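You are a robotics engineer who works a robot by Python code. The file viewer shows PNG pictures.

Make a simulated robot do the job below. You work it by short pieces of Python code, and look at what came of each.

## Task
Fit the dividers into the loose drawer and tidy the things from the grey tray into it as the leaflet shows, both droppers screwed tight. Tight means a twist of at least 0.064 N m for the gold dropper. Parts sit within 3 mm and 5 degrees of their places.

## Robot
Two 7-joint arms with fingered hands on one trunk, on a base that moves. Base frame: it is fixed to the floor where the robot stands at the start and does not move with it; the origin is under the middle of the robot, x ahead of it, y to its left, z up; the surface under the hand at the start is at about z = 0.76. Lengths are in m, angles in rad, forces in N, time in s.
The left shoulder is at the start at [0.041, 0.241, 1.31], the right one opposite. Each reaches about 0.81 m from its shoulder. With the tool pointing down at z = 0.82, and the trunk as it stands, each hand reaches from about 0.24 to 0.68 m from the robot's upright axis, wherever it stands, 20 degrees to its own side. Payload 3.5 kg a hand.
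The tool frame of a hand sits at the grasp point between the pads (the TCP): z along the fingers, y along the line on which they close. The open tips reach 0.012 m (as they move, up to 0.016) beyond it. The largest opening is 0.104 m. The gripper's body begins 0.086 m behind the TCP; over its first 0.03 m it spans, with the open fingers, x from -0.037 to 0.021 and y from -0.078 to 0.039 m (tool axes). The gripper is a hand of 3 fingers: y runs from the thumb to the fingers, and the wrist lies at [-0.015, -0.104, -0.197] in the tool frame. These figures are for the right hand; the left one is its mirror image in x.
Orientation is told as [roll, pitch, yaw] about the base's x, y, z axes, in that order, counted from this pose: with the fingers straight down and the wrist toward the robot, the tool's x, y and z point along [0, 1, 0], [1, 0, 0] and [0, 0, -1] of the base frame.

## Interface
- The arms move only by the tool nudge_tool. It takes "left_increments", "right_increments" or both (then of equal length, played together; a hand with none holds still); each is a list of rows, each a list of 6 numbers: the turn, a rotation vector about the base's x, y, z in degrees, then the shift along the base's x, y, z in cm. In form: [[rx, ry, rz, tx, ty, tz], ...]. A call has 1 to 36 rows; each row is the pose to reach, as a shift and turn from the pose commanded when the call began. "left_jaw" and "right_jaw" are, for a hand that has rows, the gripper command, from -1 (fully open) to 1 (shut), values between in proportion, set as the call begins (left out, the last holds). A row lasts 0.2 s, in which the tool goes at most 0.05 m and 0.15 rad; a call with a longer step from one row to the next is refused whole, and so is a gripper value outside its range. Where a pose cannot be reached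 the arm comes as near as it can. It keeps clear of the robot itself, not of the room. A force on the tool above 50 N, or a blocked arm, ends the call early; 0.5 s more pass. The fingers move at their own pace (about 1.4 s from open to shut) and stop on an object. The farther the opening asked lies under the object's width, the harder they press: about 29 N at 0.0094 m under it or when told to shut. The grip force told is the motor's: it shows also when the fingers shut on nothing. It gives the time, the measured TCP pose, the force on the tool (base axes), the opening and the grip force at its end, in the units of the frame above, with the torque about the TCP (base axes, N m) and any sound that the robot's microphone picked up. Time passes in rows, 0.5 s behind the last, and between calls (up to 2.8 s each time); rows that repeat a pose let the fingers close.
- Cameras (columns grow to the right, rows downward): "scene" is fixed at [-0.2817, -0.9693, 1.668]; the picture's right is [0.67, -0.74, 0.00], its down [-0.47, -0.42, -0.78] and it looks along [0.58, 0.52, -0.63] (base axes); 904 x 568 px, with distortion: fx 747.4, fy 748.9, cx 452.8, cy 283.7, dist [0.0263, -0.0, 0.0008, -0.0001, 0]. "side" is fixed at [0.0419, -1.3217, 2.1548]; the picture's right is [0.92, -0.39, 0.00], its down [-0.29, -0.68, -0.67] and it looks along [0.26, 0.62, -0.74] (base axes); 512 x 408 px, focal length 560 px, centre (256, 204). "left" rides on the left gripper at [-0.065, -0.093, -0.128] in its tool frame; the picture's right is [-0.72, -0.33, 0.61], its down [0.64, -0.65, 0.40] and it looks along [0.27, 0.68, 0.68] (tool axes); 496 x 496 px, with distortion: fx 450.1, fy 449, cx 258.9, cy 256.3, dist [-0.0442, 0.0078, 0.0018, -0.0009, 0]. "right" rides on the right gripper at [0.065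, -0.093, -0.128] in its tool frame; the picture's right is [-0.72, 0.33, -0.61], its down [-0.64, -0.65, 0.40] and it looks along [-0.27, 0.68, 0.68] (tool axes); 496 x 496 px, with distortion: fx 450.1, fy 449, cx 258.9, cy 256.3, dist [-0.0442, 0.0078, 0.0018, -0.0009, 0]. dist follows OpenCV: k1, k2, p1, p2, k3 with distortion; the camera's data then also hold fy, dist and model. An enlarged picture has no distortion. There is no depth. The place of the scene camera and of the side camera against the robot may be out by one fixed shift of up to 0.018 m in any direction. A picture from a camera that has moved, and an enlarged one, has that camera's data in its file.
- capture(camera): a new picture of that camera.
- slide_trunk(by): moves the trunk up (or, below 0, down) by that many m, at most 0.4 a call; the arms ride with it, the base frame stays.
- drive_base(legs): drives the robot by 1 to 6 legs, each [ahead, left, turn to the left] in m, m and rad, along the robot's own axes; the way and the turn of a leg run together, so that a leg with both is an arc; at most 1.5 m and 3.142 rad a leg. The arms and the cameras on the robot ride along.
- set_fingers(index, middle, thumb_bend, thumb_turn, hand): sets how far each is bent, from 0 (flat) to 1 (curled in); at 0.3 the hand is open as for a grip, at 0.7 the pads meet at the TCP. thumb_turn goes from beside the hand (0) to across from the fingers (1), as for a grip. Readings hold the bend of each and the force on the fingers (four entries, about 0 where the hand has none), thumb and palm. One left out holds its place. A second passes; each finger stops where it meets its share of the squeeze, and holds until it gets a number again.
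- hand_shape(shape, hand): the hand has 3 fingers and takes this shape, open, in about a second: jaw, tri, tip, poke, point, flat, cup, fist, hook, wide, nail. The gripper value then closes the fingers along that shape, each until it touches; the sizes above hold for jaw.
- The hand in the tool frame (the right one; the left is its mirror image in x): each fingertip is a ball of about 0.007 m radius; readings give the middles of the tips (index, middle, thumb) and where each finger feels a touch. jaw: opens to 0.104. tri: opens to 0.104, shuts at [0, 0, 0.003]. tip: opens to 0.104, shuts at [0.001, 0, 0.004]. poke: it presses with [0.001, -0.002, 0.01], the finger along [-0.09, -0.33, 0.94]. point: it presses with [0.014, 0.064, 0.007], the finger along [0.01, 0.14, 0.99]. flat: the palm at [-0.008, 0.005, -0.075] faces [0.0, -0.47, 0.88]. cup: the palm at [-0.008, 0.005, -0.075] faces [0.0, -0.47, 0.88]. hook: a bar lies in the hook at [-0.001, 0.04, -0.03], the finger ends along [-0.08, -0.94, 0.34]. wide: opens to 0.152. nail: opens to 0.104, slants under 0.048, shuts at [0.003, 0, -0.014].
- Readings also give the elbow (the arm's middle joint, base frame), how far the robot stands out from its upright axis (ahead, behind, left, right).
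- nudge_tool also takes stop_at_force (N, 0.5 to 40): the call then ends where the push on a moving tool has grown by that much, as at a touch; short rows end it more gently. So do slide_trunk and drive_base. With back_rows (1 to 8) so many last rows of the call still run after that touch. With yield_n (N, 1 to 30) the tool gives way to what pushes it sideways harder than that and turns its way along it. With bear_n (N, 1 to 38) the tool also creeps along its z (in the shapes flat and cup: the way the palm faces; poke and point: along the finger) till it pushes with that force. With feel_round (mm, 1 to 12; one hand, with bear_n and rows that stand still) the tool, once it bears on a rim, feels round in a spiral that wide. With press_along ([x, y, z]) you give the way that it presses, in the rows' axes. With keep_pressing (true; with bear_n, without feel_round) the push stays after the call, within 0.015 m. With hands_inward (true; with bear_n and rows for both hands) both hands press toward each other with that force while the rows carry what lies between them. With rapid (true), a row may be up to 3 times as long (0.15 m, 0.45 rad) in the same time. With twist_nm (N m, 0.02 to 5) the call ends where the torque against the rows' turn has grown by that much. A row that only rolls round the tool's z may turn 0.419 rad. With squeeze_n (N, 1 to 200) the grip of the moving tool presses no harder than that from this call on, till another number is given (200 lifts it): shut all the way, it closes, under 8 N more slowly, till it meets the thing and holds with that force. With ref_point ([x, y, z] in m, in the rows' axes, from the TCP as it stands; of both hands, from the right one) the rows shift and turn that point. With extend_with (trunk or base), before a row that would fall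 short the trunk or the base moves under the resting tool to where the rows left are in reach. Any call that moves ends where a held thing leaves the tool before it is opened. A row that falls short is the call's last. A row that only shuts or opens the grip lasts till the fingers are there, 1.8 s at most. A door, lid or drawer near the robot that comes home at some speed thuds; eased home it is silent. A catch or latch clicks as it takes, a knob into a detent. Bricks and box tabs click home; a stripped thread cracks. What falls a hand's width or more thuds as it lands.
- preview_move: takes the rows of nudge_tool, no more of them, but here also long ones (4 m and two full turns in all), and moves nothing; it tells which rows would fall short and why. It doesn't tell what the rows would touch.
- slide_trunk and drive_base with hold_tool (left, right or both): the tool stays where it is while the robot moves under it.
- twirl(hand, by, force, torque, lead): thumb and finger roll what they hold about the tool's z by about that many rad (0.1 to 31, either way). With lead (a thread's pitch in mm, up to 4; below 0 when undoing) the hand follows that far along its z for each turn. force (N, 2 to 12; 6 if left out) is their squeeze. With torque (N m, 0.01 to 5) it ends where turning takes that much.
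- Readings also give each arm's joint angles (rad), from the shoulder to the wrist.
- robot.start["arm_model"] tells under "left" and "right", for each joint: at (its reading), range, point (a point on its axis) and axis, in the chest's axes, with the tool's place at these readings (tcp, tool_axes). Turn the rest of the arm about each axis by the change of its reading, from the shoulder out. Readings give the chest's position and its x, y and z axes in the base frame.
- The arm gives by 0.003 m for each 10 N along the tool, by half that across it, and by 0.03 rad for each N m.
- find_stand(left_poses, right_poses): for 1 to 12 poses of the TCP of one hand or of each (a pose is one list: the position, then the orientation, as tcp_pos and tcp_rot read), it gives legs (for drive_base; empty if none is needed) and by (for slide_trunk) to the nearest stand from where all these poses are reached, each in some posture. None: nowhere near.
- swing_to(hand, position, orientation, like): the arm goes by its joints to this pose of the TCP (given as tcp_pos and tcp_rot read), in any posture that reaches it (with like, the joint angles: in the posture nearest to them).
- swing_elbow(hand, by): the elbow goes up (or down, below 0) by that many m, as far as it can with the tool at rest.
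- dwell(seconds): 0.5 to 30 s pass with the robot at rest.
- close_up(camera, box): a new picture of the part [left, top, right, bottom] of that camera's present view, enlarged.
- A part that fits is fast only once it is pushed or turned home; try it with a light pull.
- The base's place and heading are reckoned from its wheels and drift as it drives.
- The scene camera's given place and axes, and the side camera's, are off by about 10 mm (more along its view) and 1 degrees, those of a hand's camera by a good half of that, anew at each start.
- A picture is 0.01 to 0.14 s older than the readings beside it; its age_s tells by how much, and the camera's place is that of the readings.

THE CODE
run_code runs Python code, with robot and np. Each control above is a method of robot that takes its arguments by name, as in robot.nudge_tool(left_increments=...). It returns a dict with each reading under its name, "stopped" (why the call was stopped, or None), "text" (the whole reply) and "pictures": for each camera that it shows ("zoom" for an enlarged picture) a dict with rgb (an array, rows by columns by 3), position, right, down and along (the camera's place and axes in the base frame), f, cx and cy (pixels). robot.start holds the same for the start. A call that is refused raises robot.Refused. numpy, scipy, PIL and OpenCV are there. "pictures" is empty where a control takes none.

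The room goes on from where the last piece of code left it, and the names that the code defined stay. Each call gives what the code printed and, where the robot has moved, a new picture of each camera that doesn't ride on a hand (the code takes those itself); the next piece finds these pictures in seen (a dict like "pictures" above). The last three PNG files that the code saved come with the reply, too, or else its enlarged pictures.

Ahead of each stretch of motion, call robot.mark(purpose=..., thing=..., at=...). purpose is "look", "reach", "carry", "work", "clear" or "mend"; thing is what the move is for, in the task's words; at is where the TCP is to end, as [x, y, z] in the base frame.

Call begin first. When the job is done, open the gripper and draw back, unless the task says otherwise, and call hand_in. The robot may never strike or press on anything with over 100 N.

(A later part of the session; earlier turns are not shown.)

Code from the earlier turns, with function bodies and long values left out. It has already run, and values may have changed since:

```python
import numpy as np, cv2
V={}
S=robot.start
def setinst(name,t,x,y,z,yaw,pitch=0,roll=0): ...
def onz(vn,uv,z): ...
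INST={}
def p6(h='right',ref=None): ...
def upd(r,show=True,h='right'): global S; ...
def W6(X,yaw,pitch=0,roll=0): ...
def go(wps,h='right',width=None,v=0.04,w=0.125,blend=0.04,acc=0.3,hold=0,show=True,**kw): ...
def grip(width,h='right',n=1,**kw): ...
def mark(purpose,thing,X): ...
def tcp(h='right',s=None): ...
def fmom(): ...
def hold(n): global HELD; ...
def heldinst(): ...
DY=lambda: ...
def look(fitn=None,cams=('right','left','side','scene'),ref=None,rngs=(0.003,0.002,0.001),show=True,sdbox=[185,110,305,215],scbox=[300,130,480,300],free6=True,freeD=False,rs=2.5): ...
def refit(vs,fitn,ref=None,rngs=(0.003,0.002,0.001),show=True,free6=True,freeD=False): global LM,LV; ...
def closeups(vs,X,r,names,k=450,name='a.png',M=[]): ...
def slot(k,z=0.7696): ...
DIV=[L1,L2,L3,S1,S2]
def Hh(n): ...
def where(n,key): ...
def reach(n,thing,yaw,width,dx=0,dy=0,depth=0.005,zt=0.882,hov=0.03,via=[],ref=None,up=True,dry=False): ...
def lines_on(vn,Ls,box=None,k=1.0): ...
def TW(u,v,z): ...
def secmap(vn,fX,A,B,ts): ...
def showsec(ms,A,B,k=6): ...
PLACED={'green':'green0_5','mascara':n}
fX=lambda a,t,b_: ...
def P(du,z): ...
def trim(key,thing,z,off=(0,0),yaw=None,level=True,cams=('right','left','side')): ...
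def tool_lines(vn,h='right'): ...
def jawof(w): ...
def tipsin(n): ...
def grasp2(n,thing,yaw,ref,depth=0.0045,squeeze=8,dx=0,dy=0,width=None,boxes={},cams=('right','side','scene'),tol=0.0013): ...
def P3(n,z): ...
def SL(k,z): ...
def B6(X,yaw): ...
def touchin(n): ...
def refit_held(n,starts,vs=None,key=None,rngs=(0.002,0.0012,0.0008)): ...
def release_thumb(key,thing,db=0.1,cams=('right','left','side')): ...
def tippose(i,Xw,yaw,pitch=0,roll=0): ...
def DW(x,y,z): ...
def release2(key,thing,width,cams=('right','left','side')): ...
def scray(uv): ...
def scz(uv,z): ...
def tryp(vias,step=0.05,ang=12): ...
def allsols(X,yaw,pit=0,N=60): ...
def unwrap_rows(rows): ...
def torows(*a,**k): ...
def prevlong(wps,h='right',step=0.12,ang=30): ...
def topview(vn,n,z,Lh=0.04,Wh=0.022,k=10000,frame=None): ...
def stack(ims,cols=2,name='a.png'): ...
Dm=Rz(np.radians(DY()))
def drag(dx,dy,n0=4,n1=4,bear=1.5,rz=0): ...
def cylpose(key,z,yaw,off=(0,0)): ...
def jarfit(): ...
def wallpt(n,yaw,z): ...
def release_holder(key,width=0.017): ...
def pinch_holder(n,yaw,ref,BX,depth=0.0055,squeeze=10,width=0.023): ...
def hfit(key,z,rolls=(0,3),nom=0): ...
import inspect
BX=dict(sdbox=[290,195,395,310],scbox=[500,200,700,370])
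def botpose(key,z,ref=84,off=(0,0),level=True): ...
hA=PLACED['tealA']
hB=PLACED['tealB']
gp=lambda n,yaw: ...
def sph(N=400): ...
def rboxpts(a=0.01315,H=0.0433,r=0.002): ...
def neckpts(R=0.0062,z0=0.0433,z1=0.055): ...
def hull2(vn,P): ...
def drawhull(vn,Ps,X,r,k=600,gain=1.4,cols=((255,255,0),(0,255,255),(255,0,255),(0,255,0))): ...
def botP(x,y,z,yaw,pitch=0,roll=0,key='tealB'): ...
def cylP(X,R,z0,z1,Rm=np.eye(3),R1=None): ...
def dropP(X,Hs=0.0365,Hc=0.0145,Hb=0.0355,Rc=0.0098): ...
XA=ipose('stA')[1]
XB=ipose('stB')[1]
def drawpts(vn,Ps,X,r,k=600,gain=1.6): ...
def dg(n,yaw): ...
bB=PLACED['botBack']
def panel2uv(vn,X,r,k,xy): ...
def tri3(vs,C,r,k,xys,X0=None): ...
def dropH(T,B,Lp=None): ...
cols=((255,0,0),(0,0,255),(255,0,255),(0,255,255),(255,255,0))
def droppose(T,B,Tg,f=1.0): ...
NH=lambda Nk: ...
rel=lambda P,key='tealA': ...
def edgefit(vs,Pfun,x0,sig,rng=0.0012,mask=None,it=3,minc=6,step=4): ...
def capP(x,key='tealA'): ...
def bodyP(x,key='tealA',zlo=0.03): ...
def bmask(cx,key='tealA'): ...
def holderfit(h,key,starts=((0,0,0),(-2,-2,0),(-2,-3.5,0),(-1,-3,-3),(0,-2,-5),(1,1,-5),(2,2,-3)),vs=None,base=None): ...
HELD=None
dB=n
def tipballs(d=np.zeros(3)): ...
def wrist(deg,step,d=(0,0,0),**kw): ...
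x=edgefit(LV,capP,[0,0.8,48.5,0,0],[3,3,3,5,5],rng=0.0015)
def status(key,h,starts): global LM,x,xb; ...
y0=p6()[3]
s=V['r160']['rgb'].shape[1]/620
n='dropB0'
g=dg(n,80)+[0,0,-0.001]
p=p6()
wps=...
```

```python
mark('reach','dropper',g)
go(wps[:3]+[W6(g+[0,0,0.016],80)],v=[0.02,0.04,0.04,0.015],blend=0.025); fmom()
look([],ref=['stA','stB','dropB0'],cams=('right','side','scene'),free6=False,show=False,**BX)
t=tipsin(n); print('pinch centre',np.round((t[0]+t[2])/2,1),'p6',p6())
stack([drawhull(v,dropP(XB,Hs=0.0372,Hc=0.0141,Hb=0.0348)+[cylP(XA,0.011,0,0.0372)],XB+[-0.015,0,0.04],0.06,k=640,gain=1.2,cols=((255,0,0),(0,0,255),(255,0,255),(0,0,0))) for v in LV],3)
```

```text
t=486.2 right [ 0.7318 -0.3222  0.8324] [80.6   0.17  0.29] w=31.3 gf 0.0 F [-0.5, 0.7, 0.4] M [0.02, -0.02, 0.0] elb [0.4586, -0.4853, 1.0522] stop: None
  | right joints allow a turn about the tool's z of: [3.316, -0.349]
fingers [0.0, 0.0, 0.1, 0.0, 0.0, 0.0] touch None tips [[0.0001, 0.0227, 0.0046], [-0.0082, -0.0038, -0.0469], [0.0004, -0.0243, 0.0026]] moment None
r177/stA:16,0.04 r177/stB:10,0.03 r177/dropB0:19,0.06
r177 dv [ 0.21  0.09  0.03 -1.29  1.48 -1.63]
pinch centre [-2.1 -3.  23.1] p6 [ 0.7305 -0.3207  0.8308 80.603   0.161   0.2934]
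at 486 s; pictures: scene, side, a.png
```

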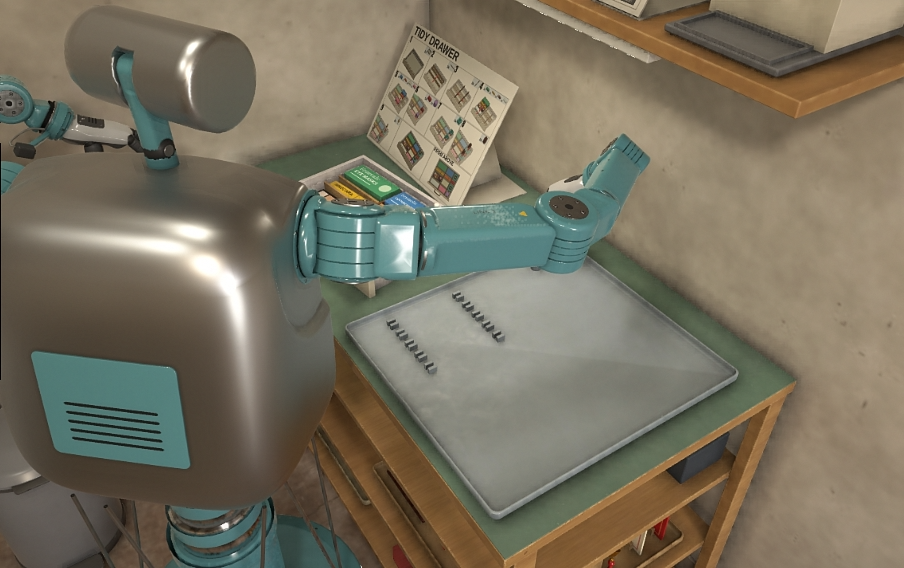

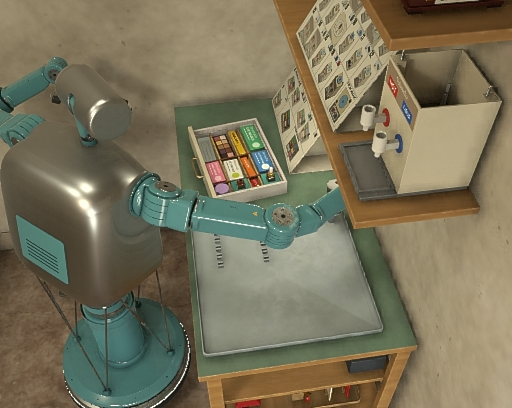

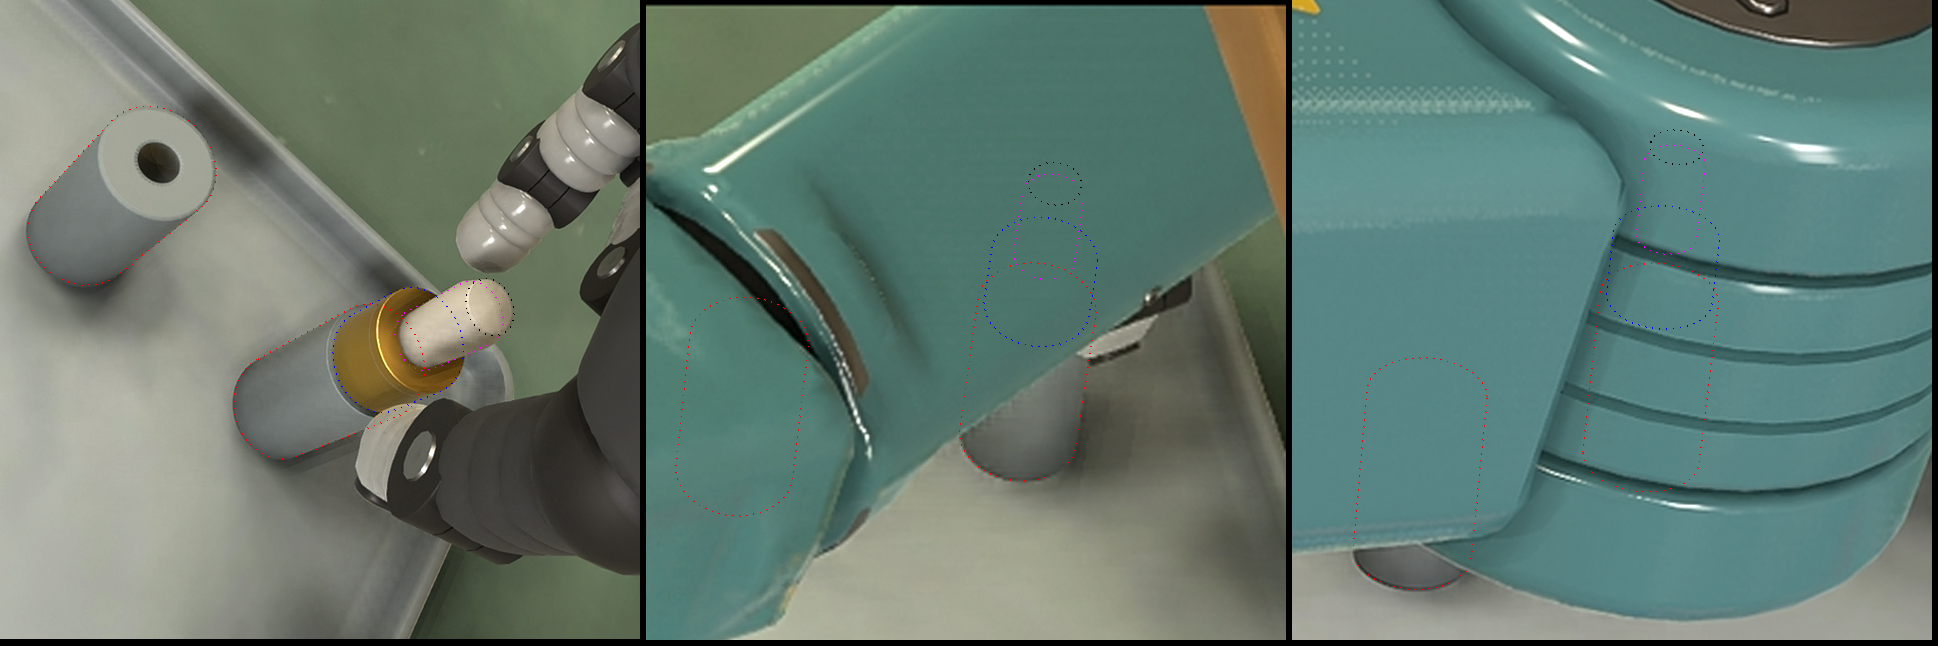

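```python
p=p6()
go([p+[0.0018,0.0024,-0.006,-0.6,-0.16,-0.29],p+[0.0018,0.0024,-0.0148,-0.6,-0.16,-0.29]],v=0.004,blend=0.002,stop_at_force=2.5)
look([],ref=['stA','stB','dropB0'],cams=('right',),free6=False,show=False,**BX)
t=tipsin(n); print('pinch centre',np.round((t[0]+t[2])/2,1))
if abs((t[0]+t[2])[0]/2)<1.2 and not S['stopped']:
    grip(0.0,squeeze_n=6); fmom()
    look([],ref=['stA','stB'],cams=('right',),free6=False,show=False,**BX)
    t=tipsin(n); print('pinch centre',np.round((t[0]+t[2])/2,1))
stack([drawhull(LV[0],dropP(XB,Hs=0.0372,Hc=0.0141,Hb=0.0348),XB+[0,0,0.045],0.04,k=800,gain=1.2,cols=((255,0,0),(0,0,255),(255,0,255),(0,0,0)))],1)
```

```text
t=487.6 right [ 0.7352 -0.3199  0.8181] [79.57  0.11  0.06] w=31.3 gf 0.1 F [-0.6, 0.3, 0.7] M [-0.02, 0.0, 0.0] elb [0.4597, -0.4844, 1.0486] stop: None
  | right joints allow a turn about the tool's z of: [3.316, -0.349]
r178/stA:16,0.03 r178/stB:9,0.05 r178/dropB0:19,0.08
r178 dv [ 0.13 -0.06  0.   -0.8   0.94 -1.17]
pinch centre [ 1.8 -1.2  9.2]
at 488 s; pictures: scene, side, a.png
```

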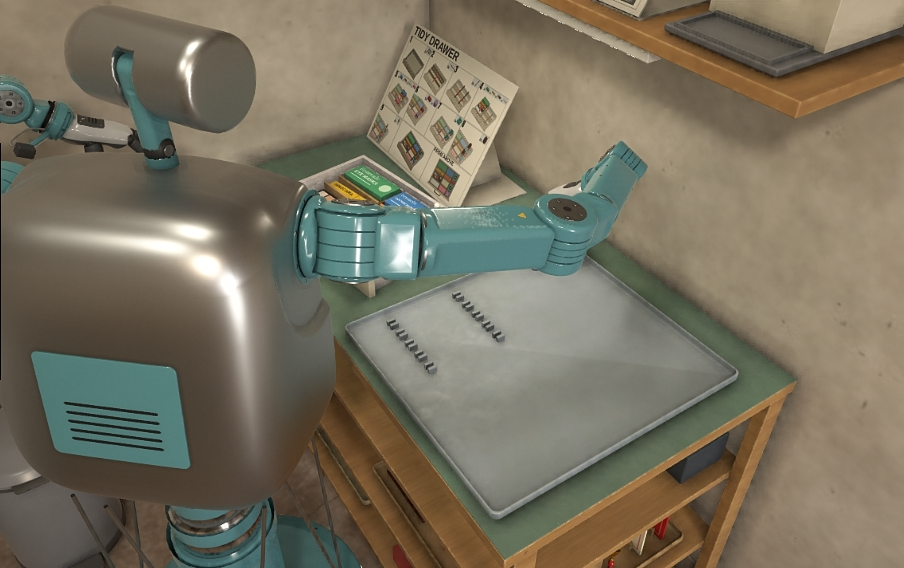

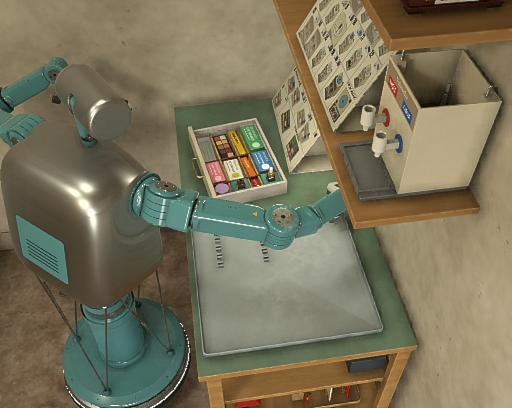

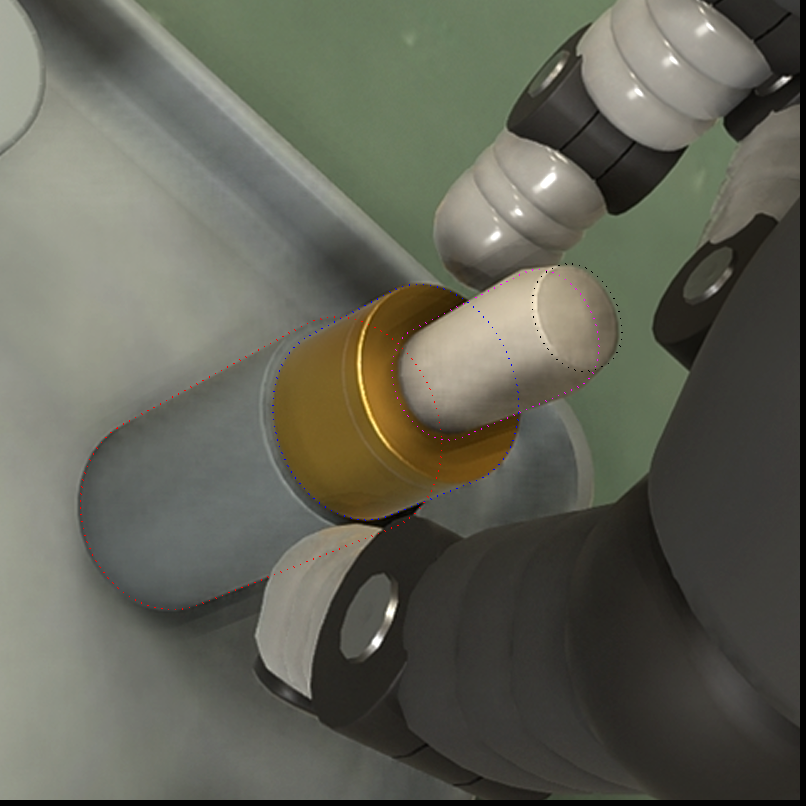

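```python
p=p6()
go([p+[-0.0014,0.0006,-0.0005,0,0,0]],v=0.003,stop_at_force=2.5)
grip(0.0,squeeze_n=6); fmom()
look([],ref=['stA','stB'],cams=('right',),free6=False,show=False,**BX)
t=tipsin(n); print('pinch centre',np.round((t[0]+t[2])/2,1))
hold(n); print(HELD['t'])
stack([drawhull(LV[0],dropP(XB,Hs=0.0372,Hc=0.0141,Hb=0.0348),XB+[0,0,0.045],0.04,k=800,gain=1.2,cols=((255,0,0),(0,0,255),(255,0,255),(0,0,0)))],1)
```

```text
t=488.3 right [ 0.7329 -0.3194  0.8185] [79.46  0.23  0.17] w=31.3 gf 0.1 F [-0.4, -0.6, -0.6] M [0.04, -0.01, -0.01] elb [0.4605, -0.4845, 1.047] stop: None
  | right joints allow a turn about the tool's z of: [3.316, -0.349]
t=489.8 right [ 0.7331 -0.3191  0.8187] [79.63  0.23  0.17] w=13.4 gf 5.7 F [0.1, 0.2, -0.3] M [0.0, 0.02, 0.0] elb [0.459, -0.4866, 1.0461] stop: None
  | left_mean force: [-0.01, -0.3, 0.38] | right_mean force: [0.23, -0.01, -0.1] | right_touch: [[0.0, 0.0086, 0.0037], -, [-0.0001, -0.0097, 0.0022]] | right joints allow a turn about the tool's z of: [3.316, -0.349]
fingers [5.8, 0.0, 0.1, 0.0, 5.8, 0.1] touch [[0.0, 0.0086, 0.0037], None, [-0.0001, -0.0097, 0.0022]] tips [[0.0, 0.0132, 0.0044], [-0.0074, -0.0044, -0.0517], [-0.0004, -0.0168, 0.0028]] moment None
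r179/stA:16,0.02 r179/stB:11,0.04
r179 dv [ 0.01  0.07 -0.01 -0.11  0.22 -0.  ]
pinch centre [ 0.6 -2.2 11. ]
[0.0008 0.0003 0.0146]
at 490 s; pictures: scene, side, a.png
```

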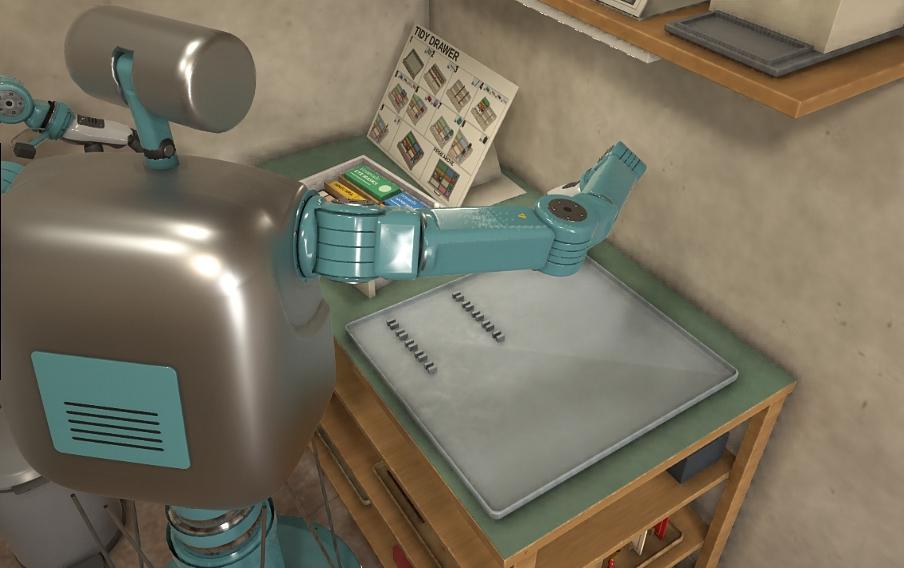

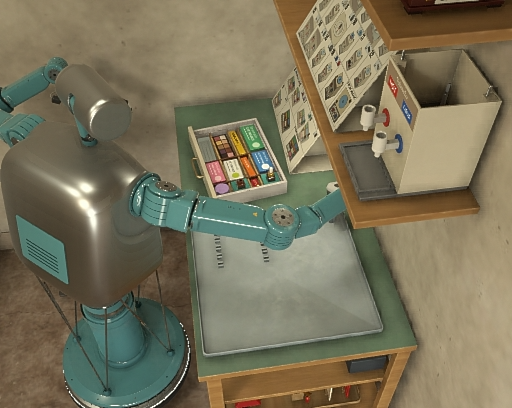

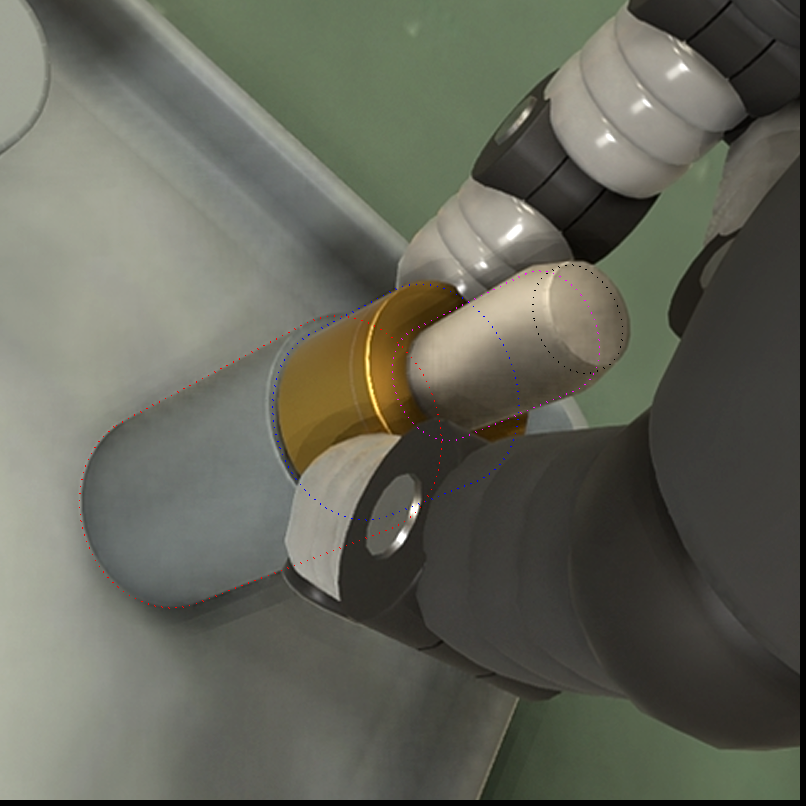

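```python
bF=PLACED['botFront']; N0=slot('tealB')+Dm@[0.0006,-0.0005,0]
p=p6(); tg=W6([N0[0]+0.001,N0[1],0.887],86)
wps=[np.r_[p[:2],0.858,p[3:]],np.r_[p[:2],0.887,p[3:]],tg]
r=prevlong(wps)
if 'every row' in r['text']:
    mark('carry','dropper',tg)
    go(wps,v=[0.008,0.02,0.035],blend=0.02); fmom()
    n=heldinst(); look([],ref=['D']+DIV,cams=('right','left','side'),show=False,free6=False)
    X,R=tcp(); C=X+[0,0,-0.028]
    stack([drawhull(v,[],C,0.055,k=640) for v in LV],3)
```

```text
5 every row is in reach
t=493.8 right [ 0.5111 -0.0859  0.8861] [85.87  0.    0.  ] w=13.4 gf 6.1 F [0.8, 0.5, 0.2] M [0.02, -0.02, 0.01] elb [0.4722, -0.4629, 1.0581] stop: None
  | right_touch: [[0.0004, 0.0093, 0.0037], -, [0.0003, -0.0098, 0.0018]] | right joints allow a turn about the tool's z of: [2.618, -3.142]
fingers [5.9, 0.0, 0.0, 0.0, 5.7, 0.0] touch [[0.0004, 0.0093, 0.0037], None, [0.0003, -0.0098, 0.0018]] tips [[0.0, 0.0132, 0.0044], [-0.0076, -0.0018, -0.0585], [-0.0004, -0.0168, 0.0028]] moment None
r180/D:224,0.25 r180/L1_3:22,0.05 r180/L2_4:55,0.17 r180/L3b_5:129,0.26 r180/S1_11:36,0.06 r180/S2_19:41,0.43 l180/D:289,0.26 l180/L1_3:66,0.09 l180/L2_4:59,0.19 l180/L3b_5:78,0.13 l180/S1_11:55,0.43 l180/S2_19:49,0.40 sd180/D:139,0.25 sd180/L1_3:5,0.15 sd180/L2_4:14,0.16 sd180/L3b_5:37,0.60 sd180/S1_11:9,0.06 sd180/S2_19:10,0.44
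r180 dv [ 2.18  1.6  -1.89 -1.11  1.4  -0.92]
at 494 s; pictures: scene, side, a.png
```

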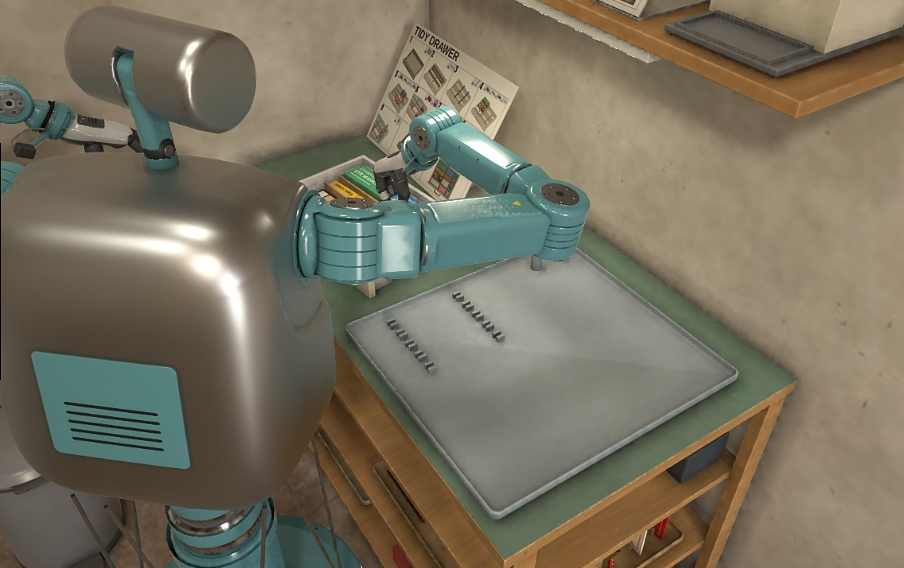

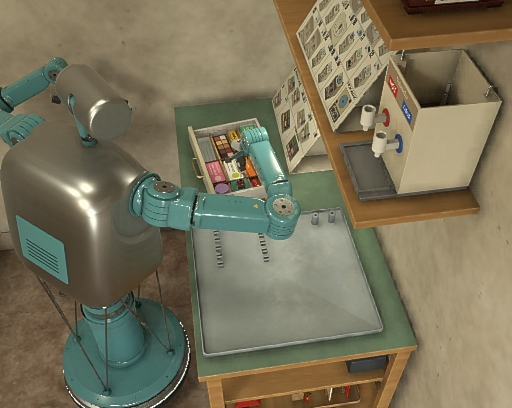

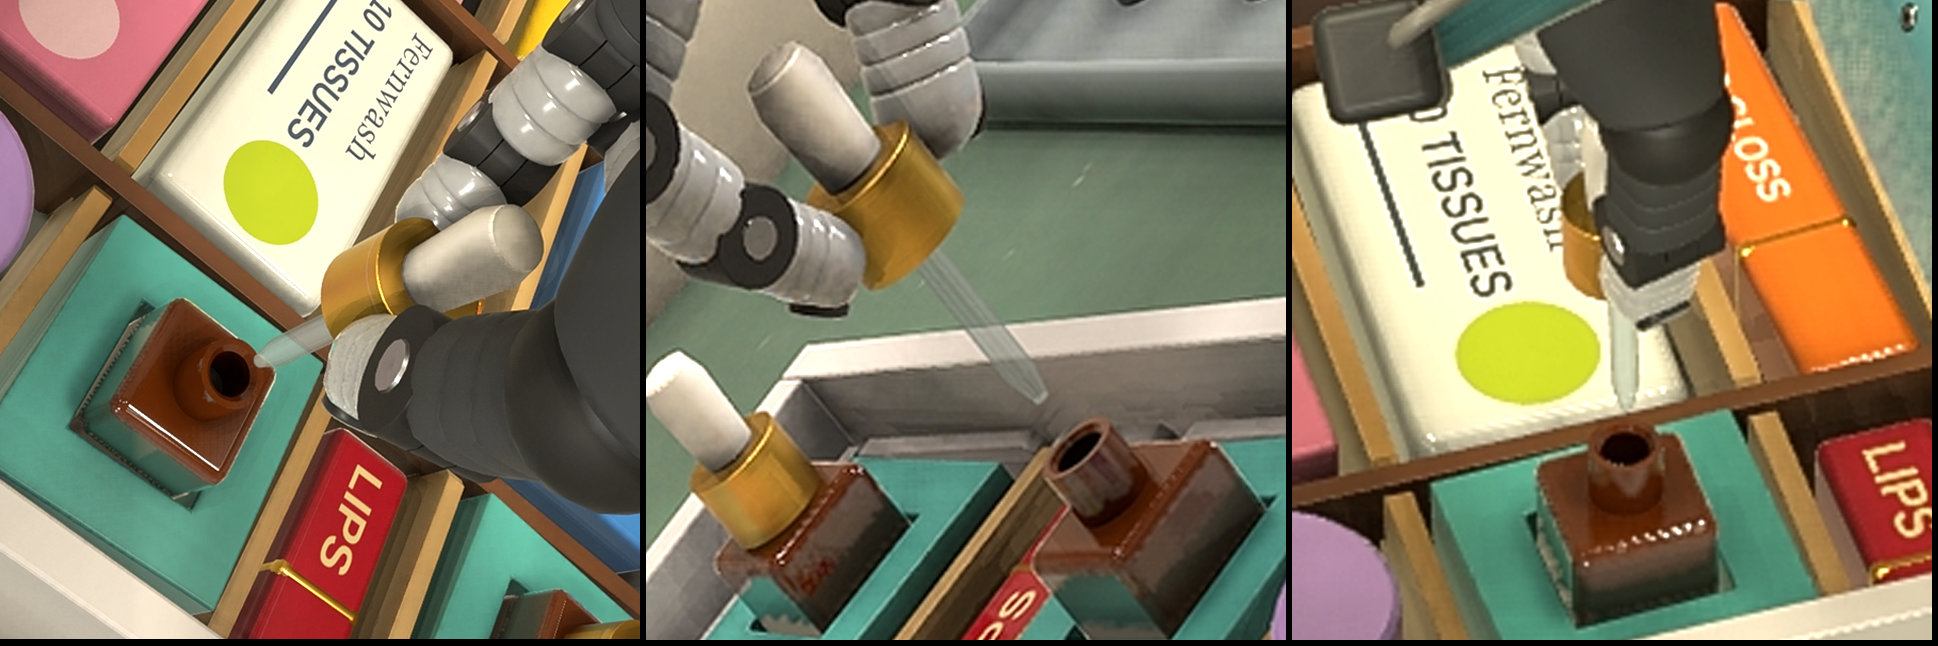

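```python
key='tealB'
T,e=tri3(LV,C,0.055,640,[(260,361),(1040-646,399),(1625-1292,408)]); print('tip',rel(T,key),e)
Nk,e=tri3(LV,C,0.055,640,[(230,372),(1077-646,448),(1627-1292,445)]); print('neck',rel(Nk,key),e)
Bt,e=tri3(LV,C,0.055,640,[(517,238),(774-646,65),None]); print('bulb',rel(Bt,key),e)
print('len',np.linalg.norm(Bt-T),'axis',np.degrees(Dm.T@(Bt-T)/np.linalg.norm(Bt-T)))
stack([drawhull(v,dropH(T,Bt)+NH(Nk),(T+Bt)/2+[0,0,-0.008],0.045,k=640,gain=1.2,cols=cols) for v in LV]+[drawhull(v,dropH(T,Bt)+NH(Nk),(T+Nk)/2,0.016,k=640,gain=1.5,cols=cols) for v in LV],3)
```

```text
tip [ 0.4 -1.6 68.7] [ 0.02  0.06  0.25  0.04  0.05 -0.27]
neck [ 0.3 -1.2 58.5] [ 0.31  0.06 -0.03 -0.01 -0.23  0.24]
bulb [ -0.1  -0.8 137. ] [-0.01  0.   -0.01 -0.  ]
len 0.06834283328744246 axis [-0.3837  0.705  57.2902]
at 494 s; pictures: a.png
```

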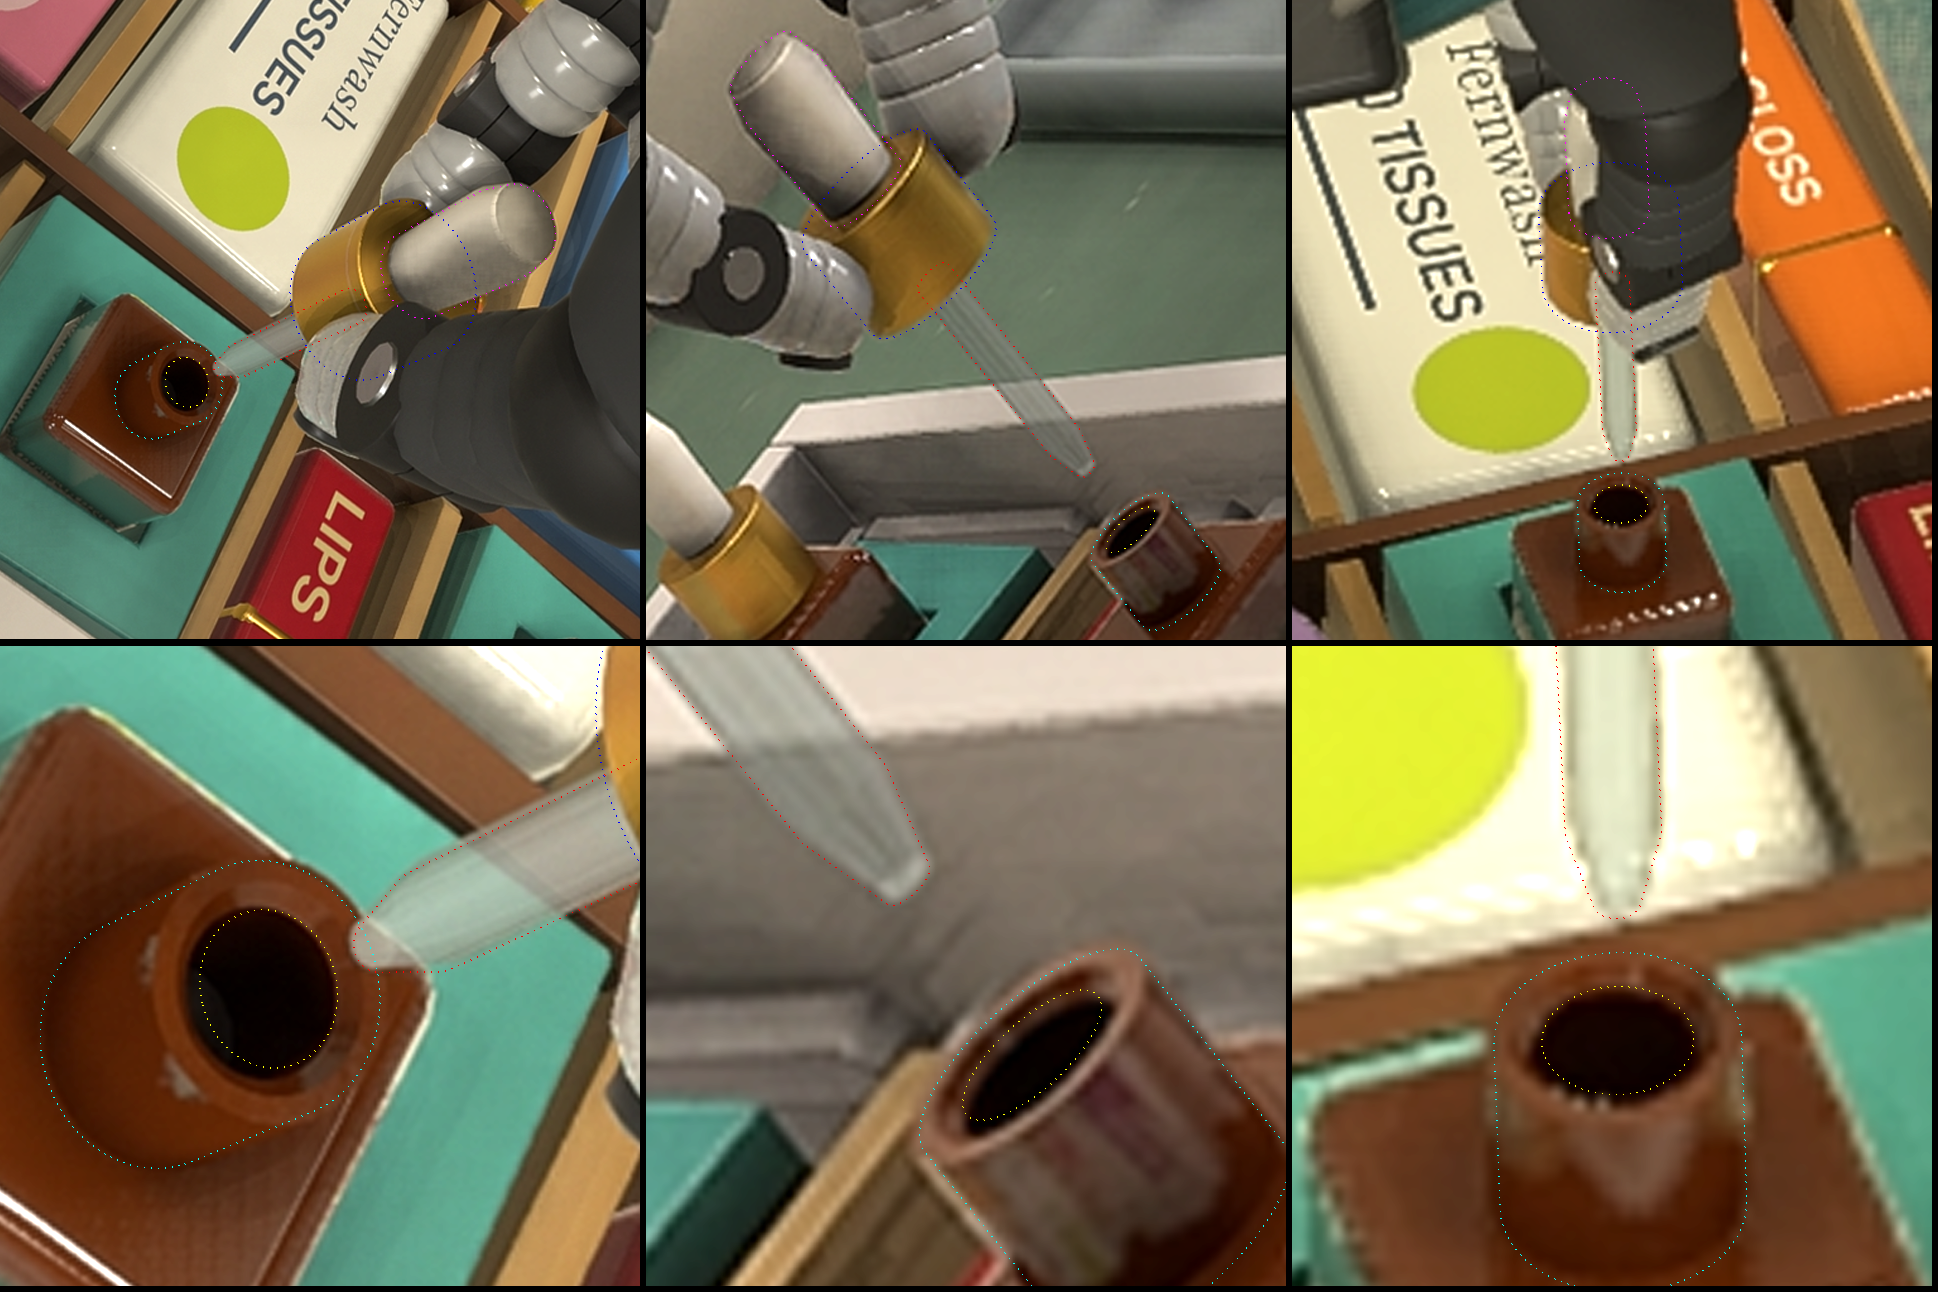

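```python
p=p6()
w1=droppose(T,Bt,Nk+[0.0002,0,0.002]); w2=droppose(T,Bt,Nk+[0.0002,0,-0.031]); w3=droppose(T,Bt,Nk+[0.0002,0,-0.043])
mark('carry','dropper',w3)
go([w1,w2,w3],v=[0.004,0.005,0.002],w=0.03,blend=0.001,stop_at_force=2); fmom()
look([],ref=['D']+DIV,cams=('right','left','side'),show=False,free6=False)
print('went',(p6()[2]-p[2])*1000)
x=edgefit(LV,lambda y:capP(y,key),[0.3,-1,52.8,0,0],[3,3,3,5,5],rng=0.0015)
X,R=tcp(); capc=slot(key)+Dm@np.array(x[:3])*0.001; print('cap bottom in tool',np.round(R.T@(capc-X)*1000,1),'TCP rel slot',rel(X,key))
C=slot(key)+[0,0,0.06]
stack([drawhull(v,capP(x,key),C,0.036,k=640,gain=1.3,cols=cols) for v in LV],3)
```

```text
t=497.2 right [ 0.5131 -0.0868  0.8345] [85.93 -0.8   0.  ] w=13.3 gf 5.7 F [0.0, -0.8, 1.0] M [0.0, -0.02, -0.02] elb [0.4684, -0.4649, 1.0435] stop: None
  | right_touch: [[0.001, 0.0089, 0.0044], -, [0.0004, -0.01, 0.0018]] | right joints allow a turn about the tool's z of: [2.618, -3.142]
fingers [5.7, 0.0, 0.1, 0.0, 5.9, 0.0] touch [[0.001, 0.0089, 0.0044], None, [0.0004, -0.01, 0.0018]] tips [[0.0, 0.0132, 0.0044], [-0.0076, -0.0018, -0.0585], [-0.0004, -0.0168, 0.0028]] moment None
r181/D:230,0.27 r181/L1_3:5,0.16 r181/L2_4:32,0.21 r181/L3b_5:126,0.22 r181/S1_11:32,0.07 r181/S2_19:29,0.43 l181/D:252,0.26 l181/L1_3:61,0.08 l181/L2_4:59,0.19 l181/L3b_5:77,0.13 l181/S1_11:54,0.43 l181/S2_19:49,0.35 sd181/D:166,0.25 sd181/L1_3:14,0.42 sd181/L2_4:20,0.13 sd181/L3b_5:38,0.54 sd181/S1_11:15,0.10 sd181/S2_19:7,0.50
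r181 dv [ 1.62  1.36 -2.04 -0.32  0.94 -0.66]
went -51.33944402694313
pts {'r181': 68, 'l181': 82, 'sd181': 15} of 229 x [ 1.77 -0.6  52.66  0.19  0.17]
cap bottom in tool [ 0.4 -0.3 11.6] TCP rel slot [ 2.2 -0.5 64.2]
at 497 s; pictures: scene, side, a.png
```

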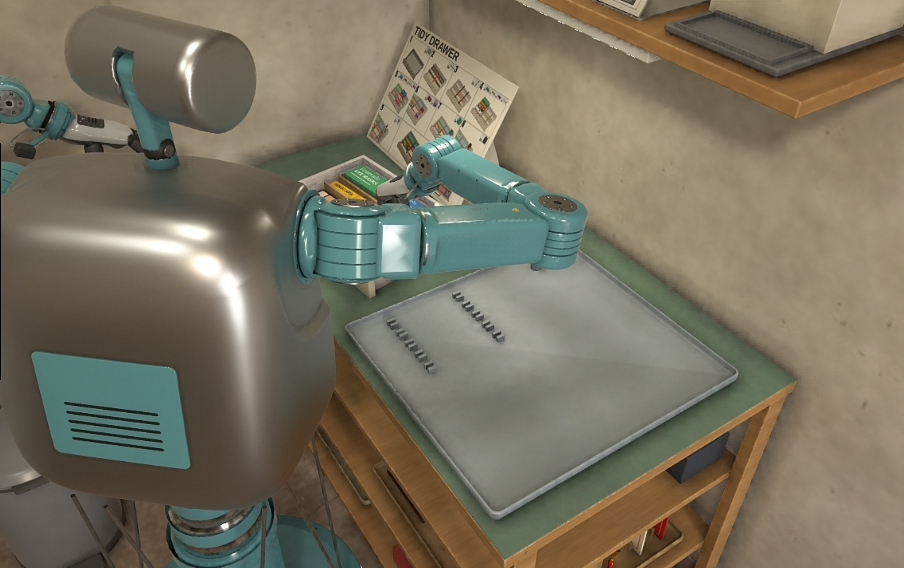

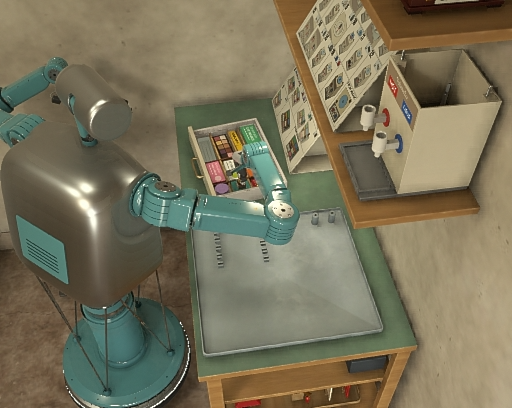

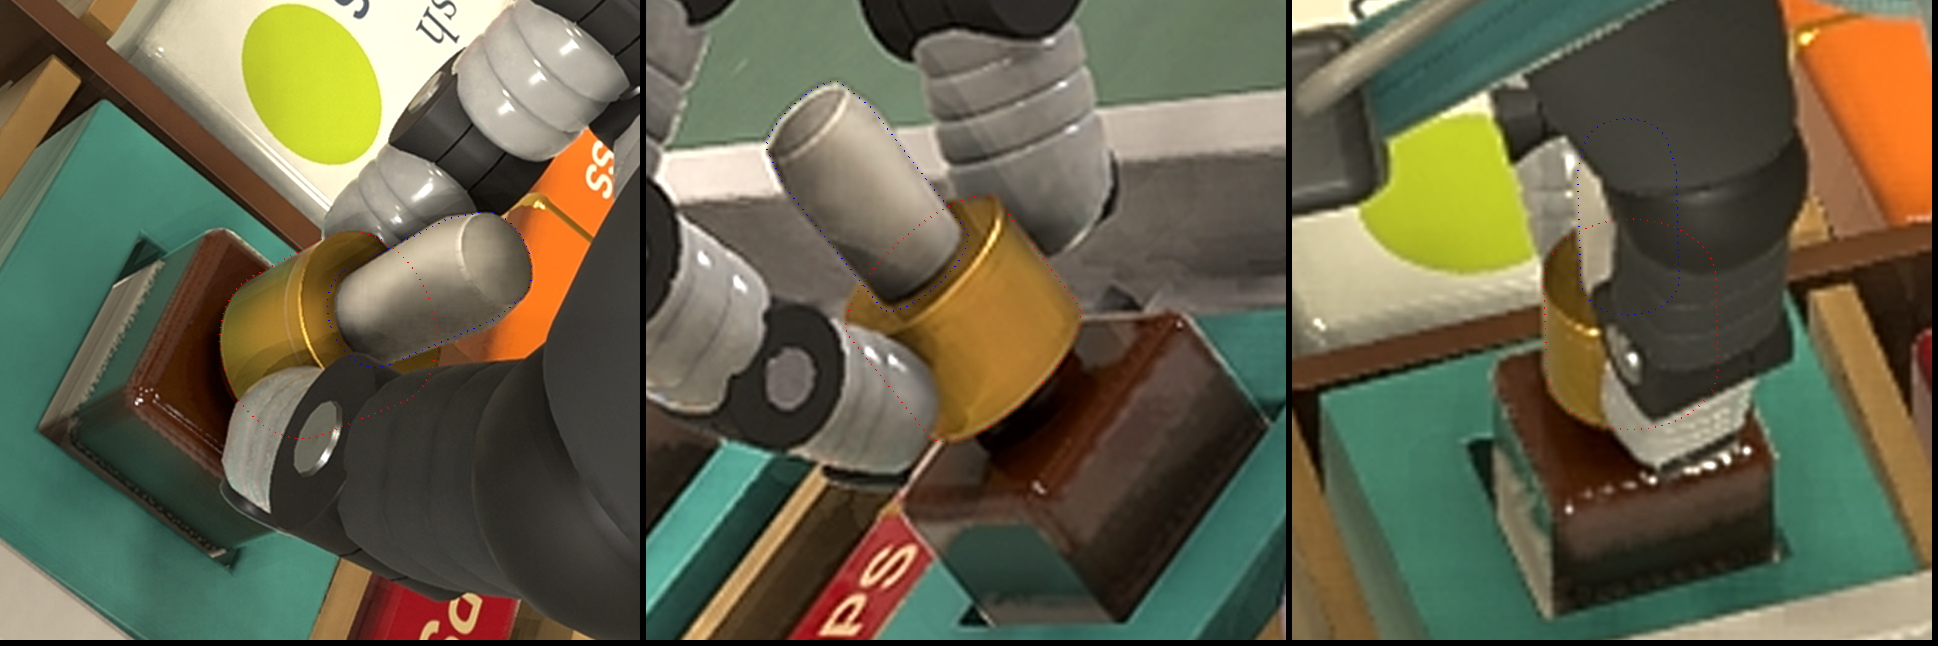

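```python
p=p6(); d=Dm@np.array([-1.5,0.5,0.2])*0.001
mark('work','dropper',p[:3]+d+[0,0,-0.004])
go([p+np.r_[d,0,0.5,0]],v=0.003)
r=robot.twirl(hand='right',by=18,force=6,torque=0.05,lead=2.0); upd(r); print([l for l in r['text'].split('\n') if not l.startswith(('left','right','chest','trunk','robot','stands'))], r['right_fingertips'])
look([],ref=['D']+DIV,cams=('right','left','side'),show=False,free6=False)
stack([drawhull(v,capP([0,0,48.5,0,0],key),C-[0,0,0.008],0.045,k=640,gain=1.3,cols=cols) for v in LV],3)
```

```text
t=497.6 right [ 0.5123 -0.0862  0.8348] [85.87 -0.06 -0.11] w=13.3 gf 6.2 F [0.1, -0.6, 3.0] M [0.04, -0.02, 0.0] elb [0.4689, -0.4612, 1.0446] stop: None
  | right_touch: [[0.0011, 0.0092, 0.0035], -, [-0.0002, -0.0103, 0.002]] | right joints allow a turn about the tool's z of: [2.618, -3.142]
t=518.1 right [ 0.5115 -0.0841  0.8311] [85.87 -0.06  0.  ] w=23.0 gf 0.1 F [0.5, -0.5, 0.5] M [-0.01, 0.01, 0.0] elb [0.467, -0.4601, 1.0403] stop: the twist at the wrist rose to the torque asked for
  | fingers rolled: 8.011 | strokes: 10
['t: 518.1', 'fingers rolled: 8.011', 'strokes: 10', 'stopped: the twist at the wrist rose to the torque asked for'] [[0.0, 0.0184, 0.0044], [-0.0078, -0.0027, -0.0519], [0.0014, -0.0206, 0.0023]]
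r182/D:228,0.23 r182/L1_3:6,0.42 r182/L2_4:33,0.60 r182/L3b_5:127,0.34 r182/S1_11:31,0.10 r182/S2_19:29,0.46 l182/D:258,0.28 l182/L1_3:59,0.09 l182/L2_4:55,0.29 l182/L3b_5:77,0.20 l182/S1_11:55,0.43 l182/S2_19:49,0.37 sd182/D:166,0.25 sd182/L1_3:14,0.41 sd182/L2_4:20,0.24 sd182/L3b_5:35,0.69 sd182/S1_11:15,0.06 sd182/S2_19:6,0.51
r182 dv [ 0.67  2.35 -1.75 -0.72  1.17 -0.59]
at 518 s; pictures: scene, side, a.png
```

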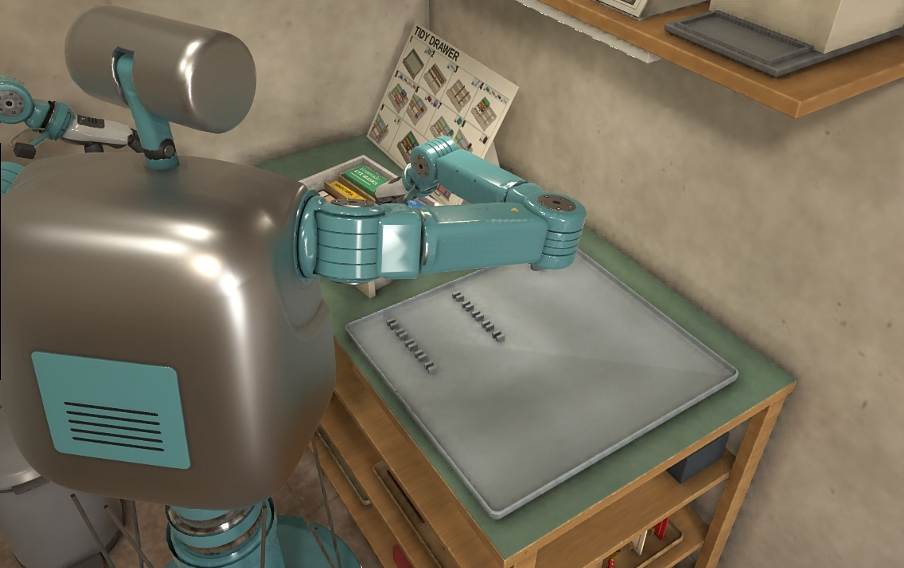

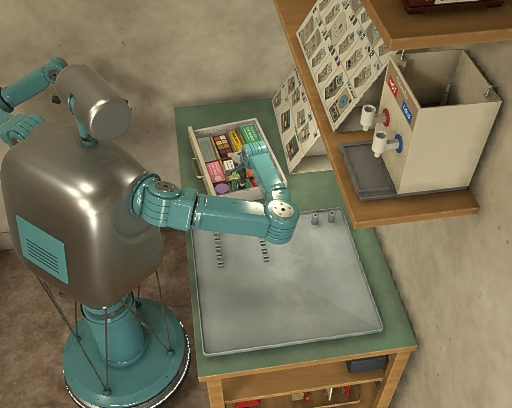

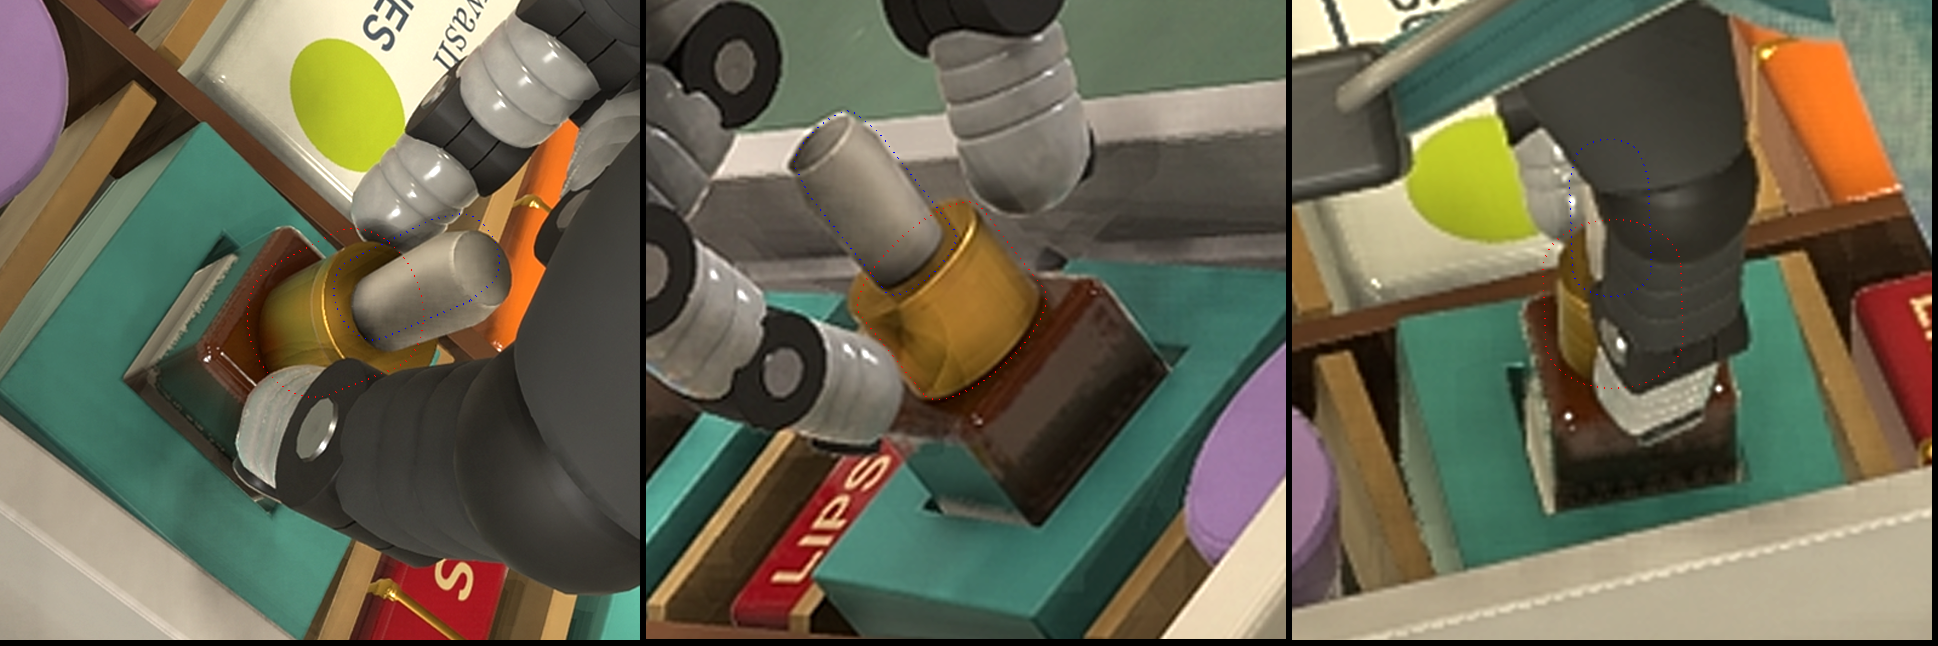

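```python
x=edgefit(LV,lambda y:capP(y,key),[1.8,-0.3,48.5,0,0],[3,3,3,5,5],rng=0.0015)
X,R=tcp(); capc=slot(key)+Dm@np.array(x[:3])*0.001; print('cap bottom in tool',np.round(R.T@(capc-X)*1000,1),'TCP rel slot',rel(X,key))
HELD=None; dF=n; setinst(dF,INST[dF],*capc,0)
M=holderfit(hB,key,starts=[(a,b_,c_) for a,b_ in((0,0),(1,0),(1,-1)) for c_ in(-8,-6,-3)])
closeups(LV,slot(key)+[0,0,0.03],0.06,[hB,'D']+DIV,k=640,M=M)
stack([drawhull(v,capP(x,key),C-[0,0,0.005],0.033,k=640,gain=1.3,cols=cols) for v in LV],3,name='b.png')
```

```text
pts {'r182': 51, 'l182': 75, 'sd182': 5} of 216 x [ 2.42 -0.25 48.31  0.47 -0.02]
cap bottom in tool [-2.4 -2.6 12.6] TCP rel slot [-0.1  2.2 60.9]
r182/tealA1_2:34,0.15 l182/tealA1_2:36,0.14 tealA1_2 off slot mm [ 1.7 -0.6  0. ] yaw -4.5 pitch 0.0 roll 0.0
at 518 s; pictures: a.png, b.png
```

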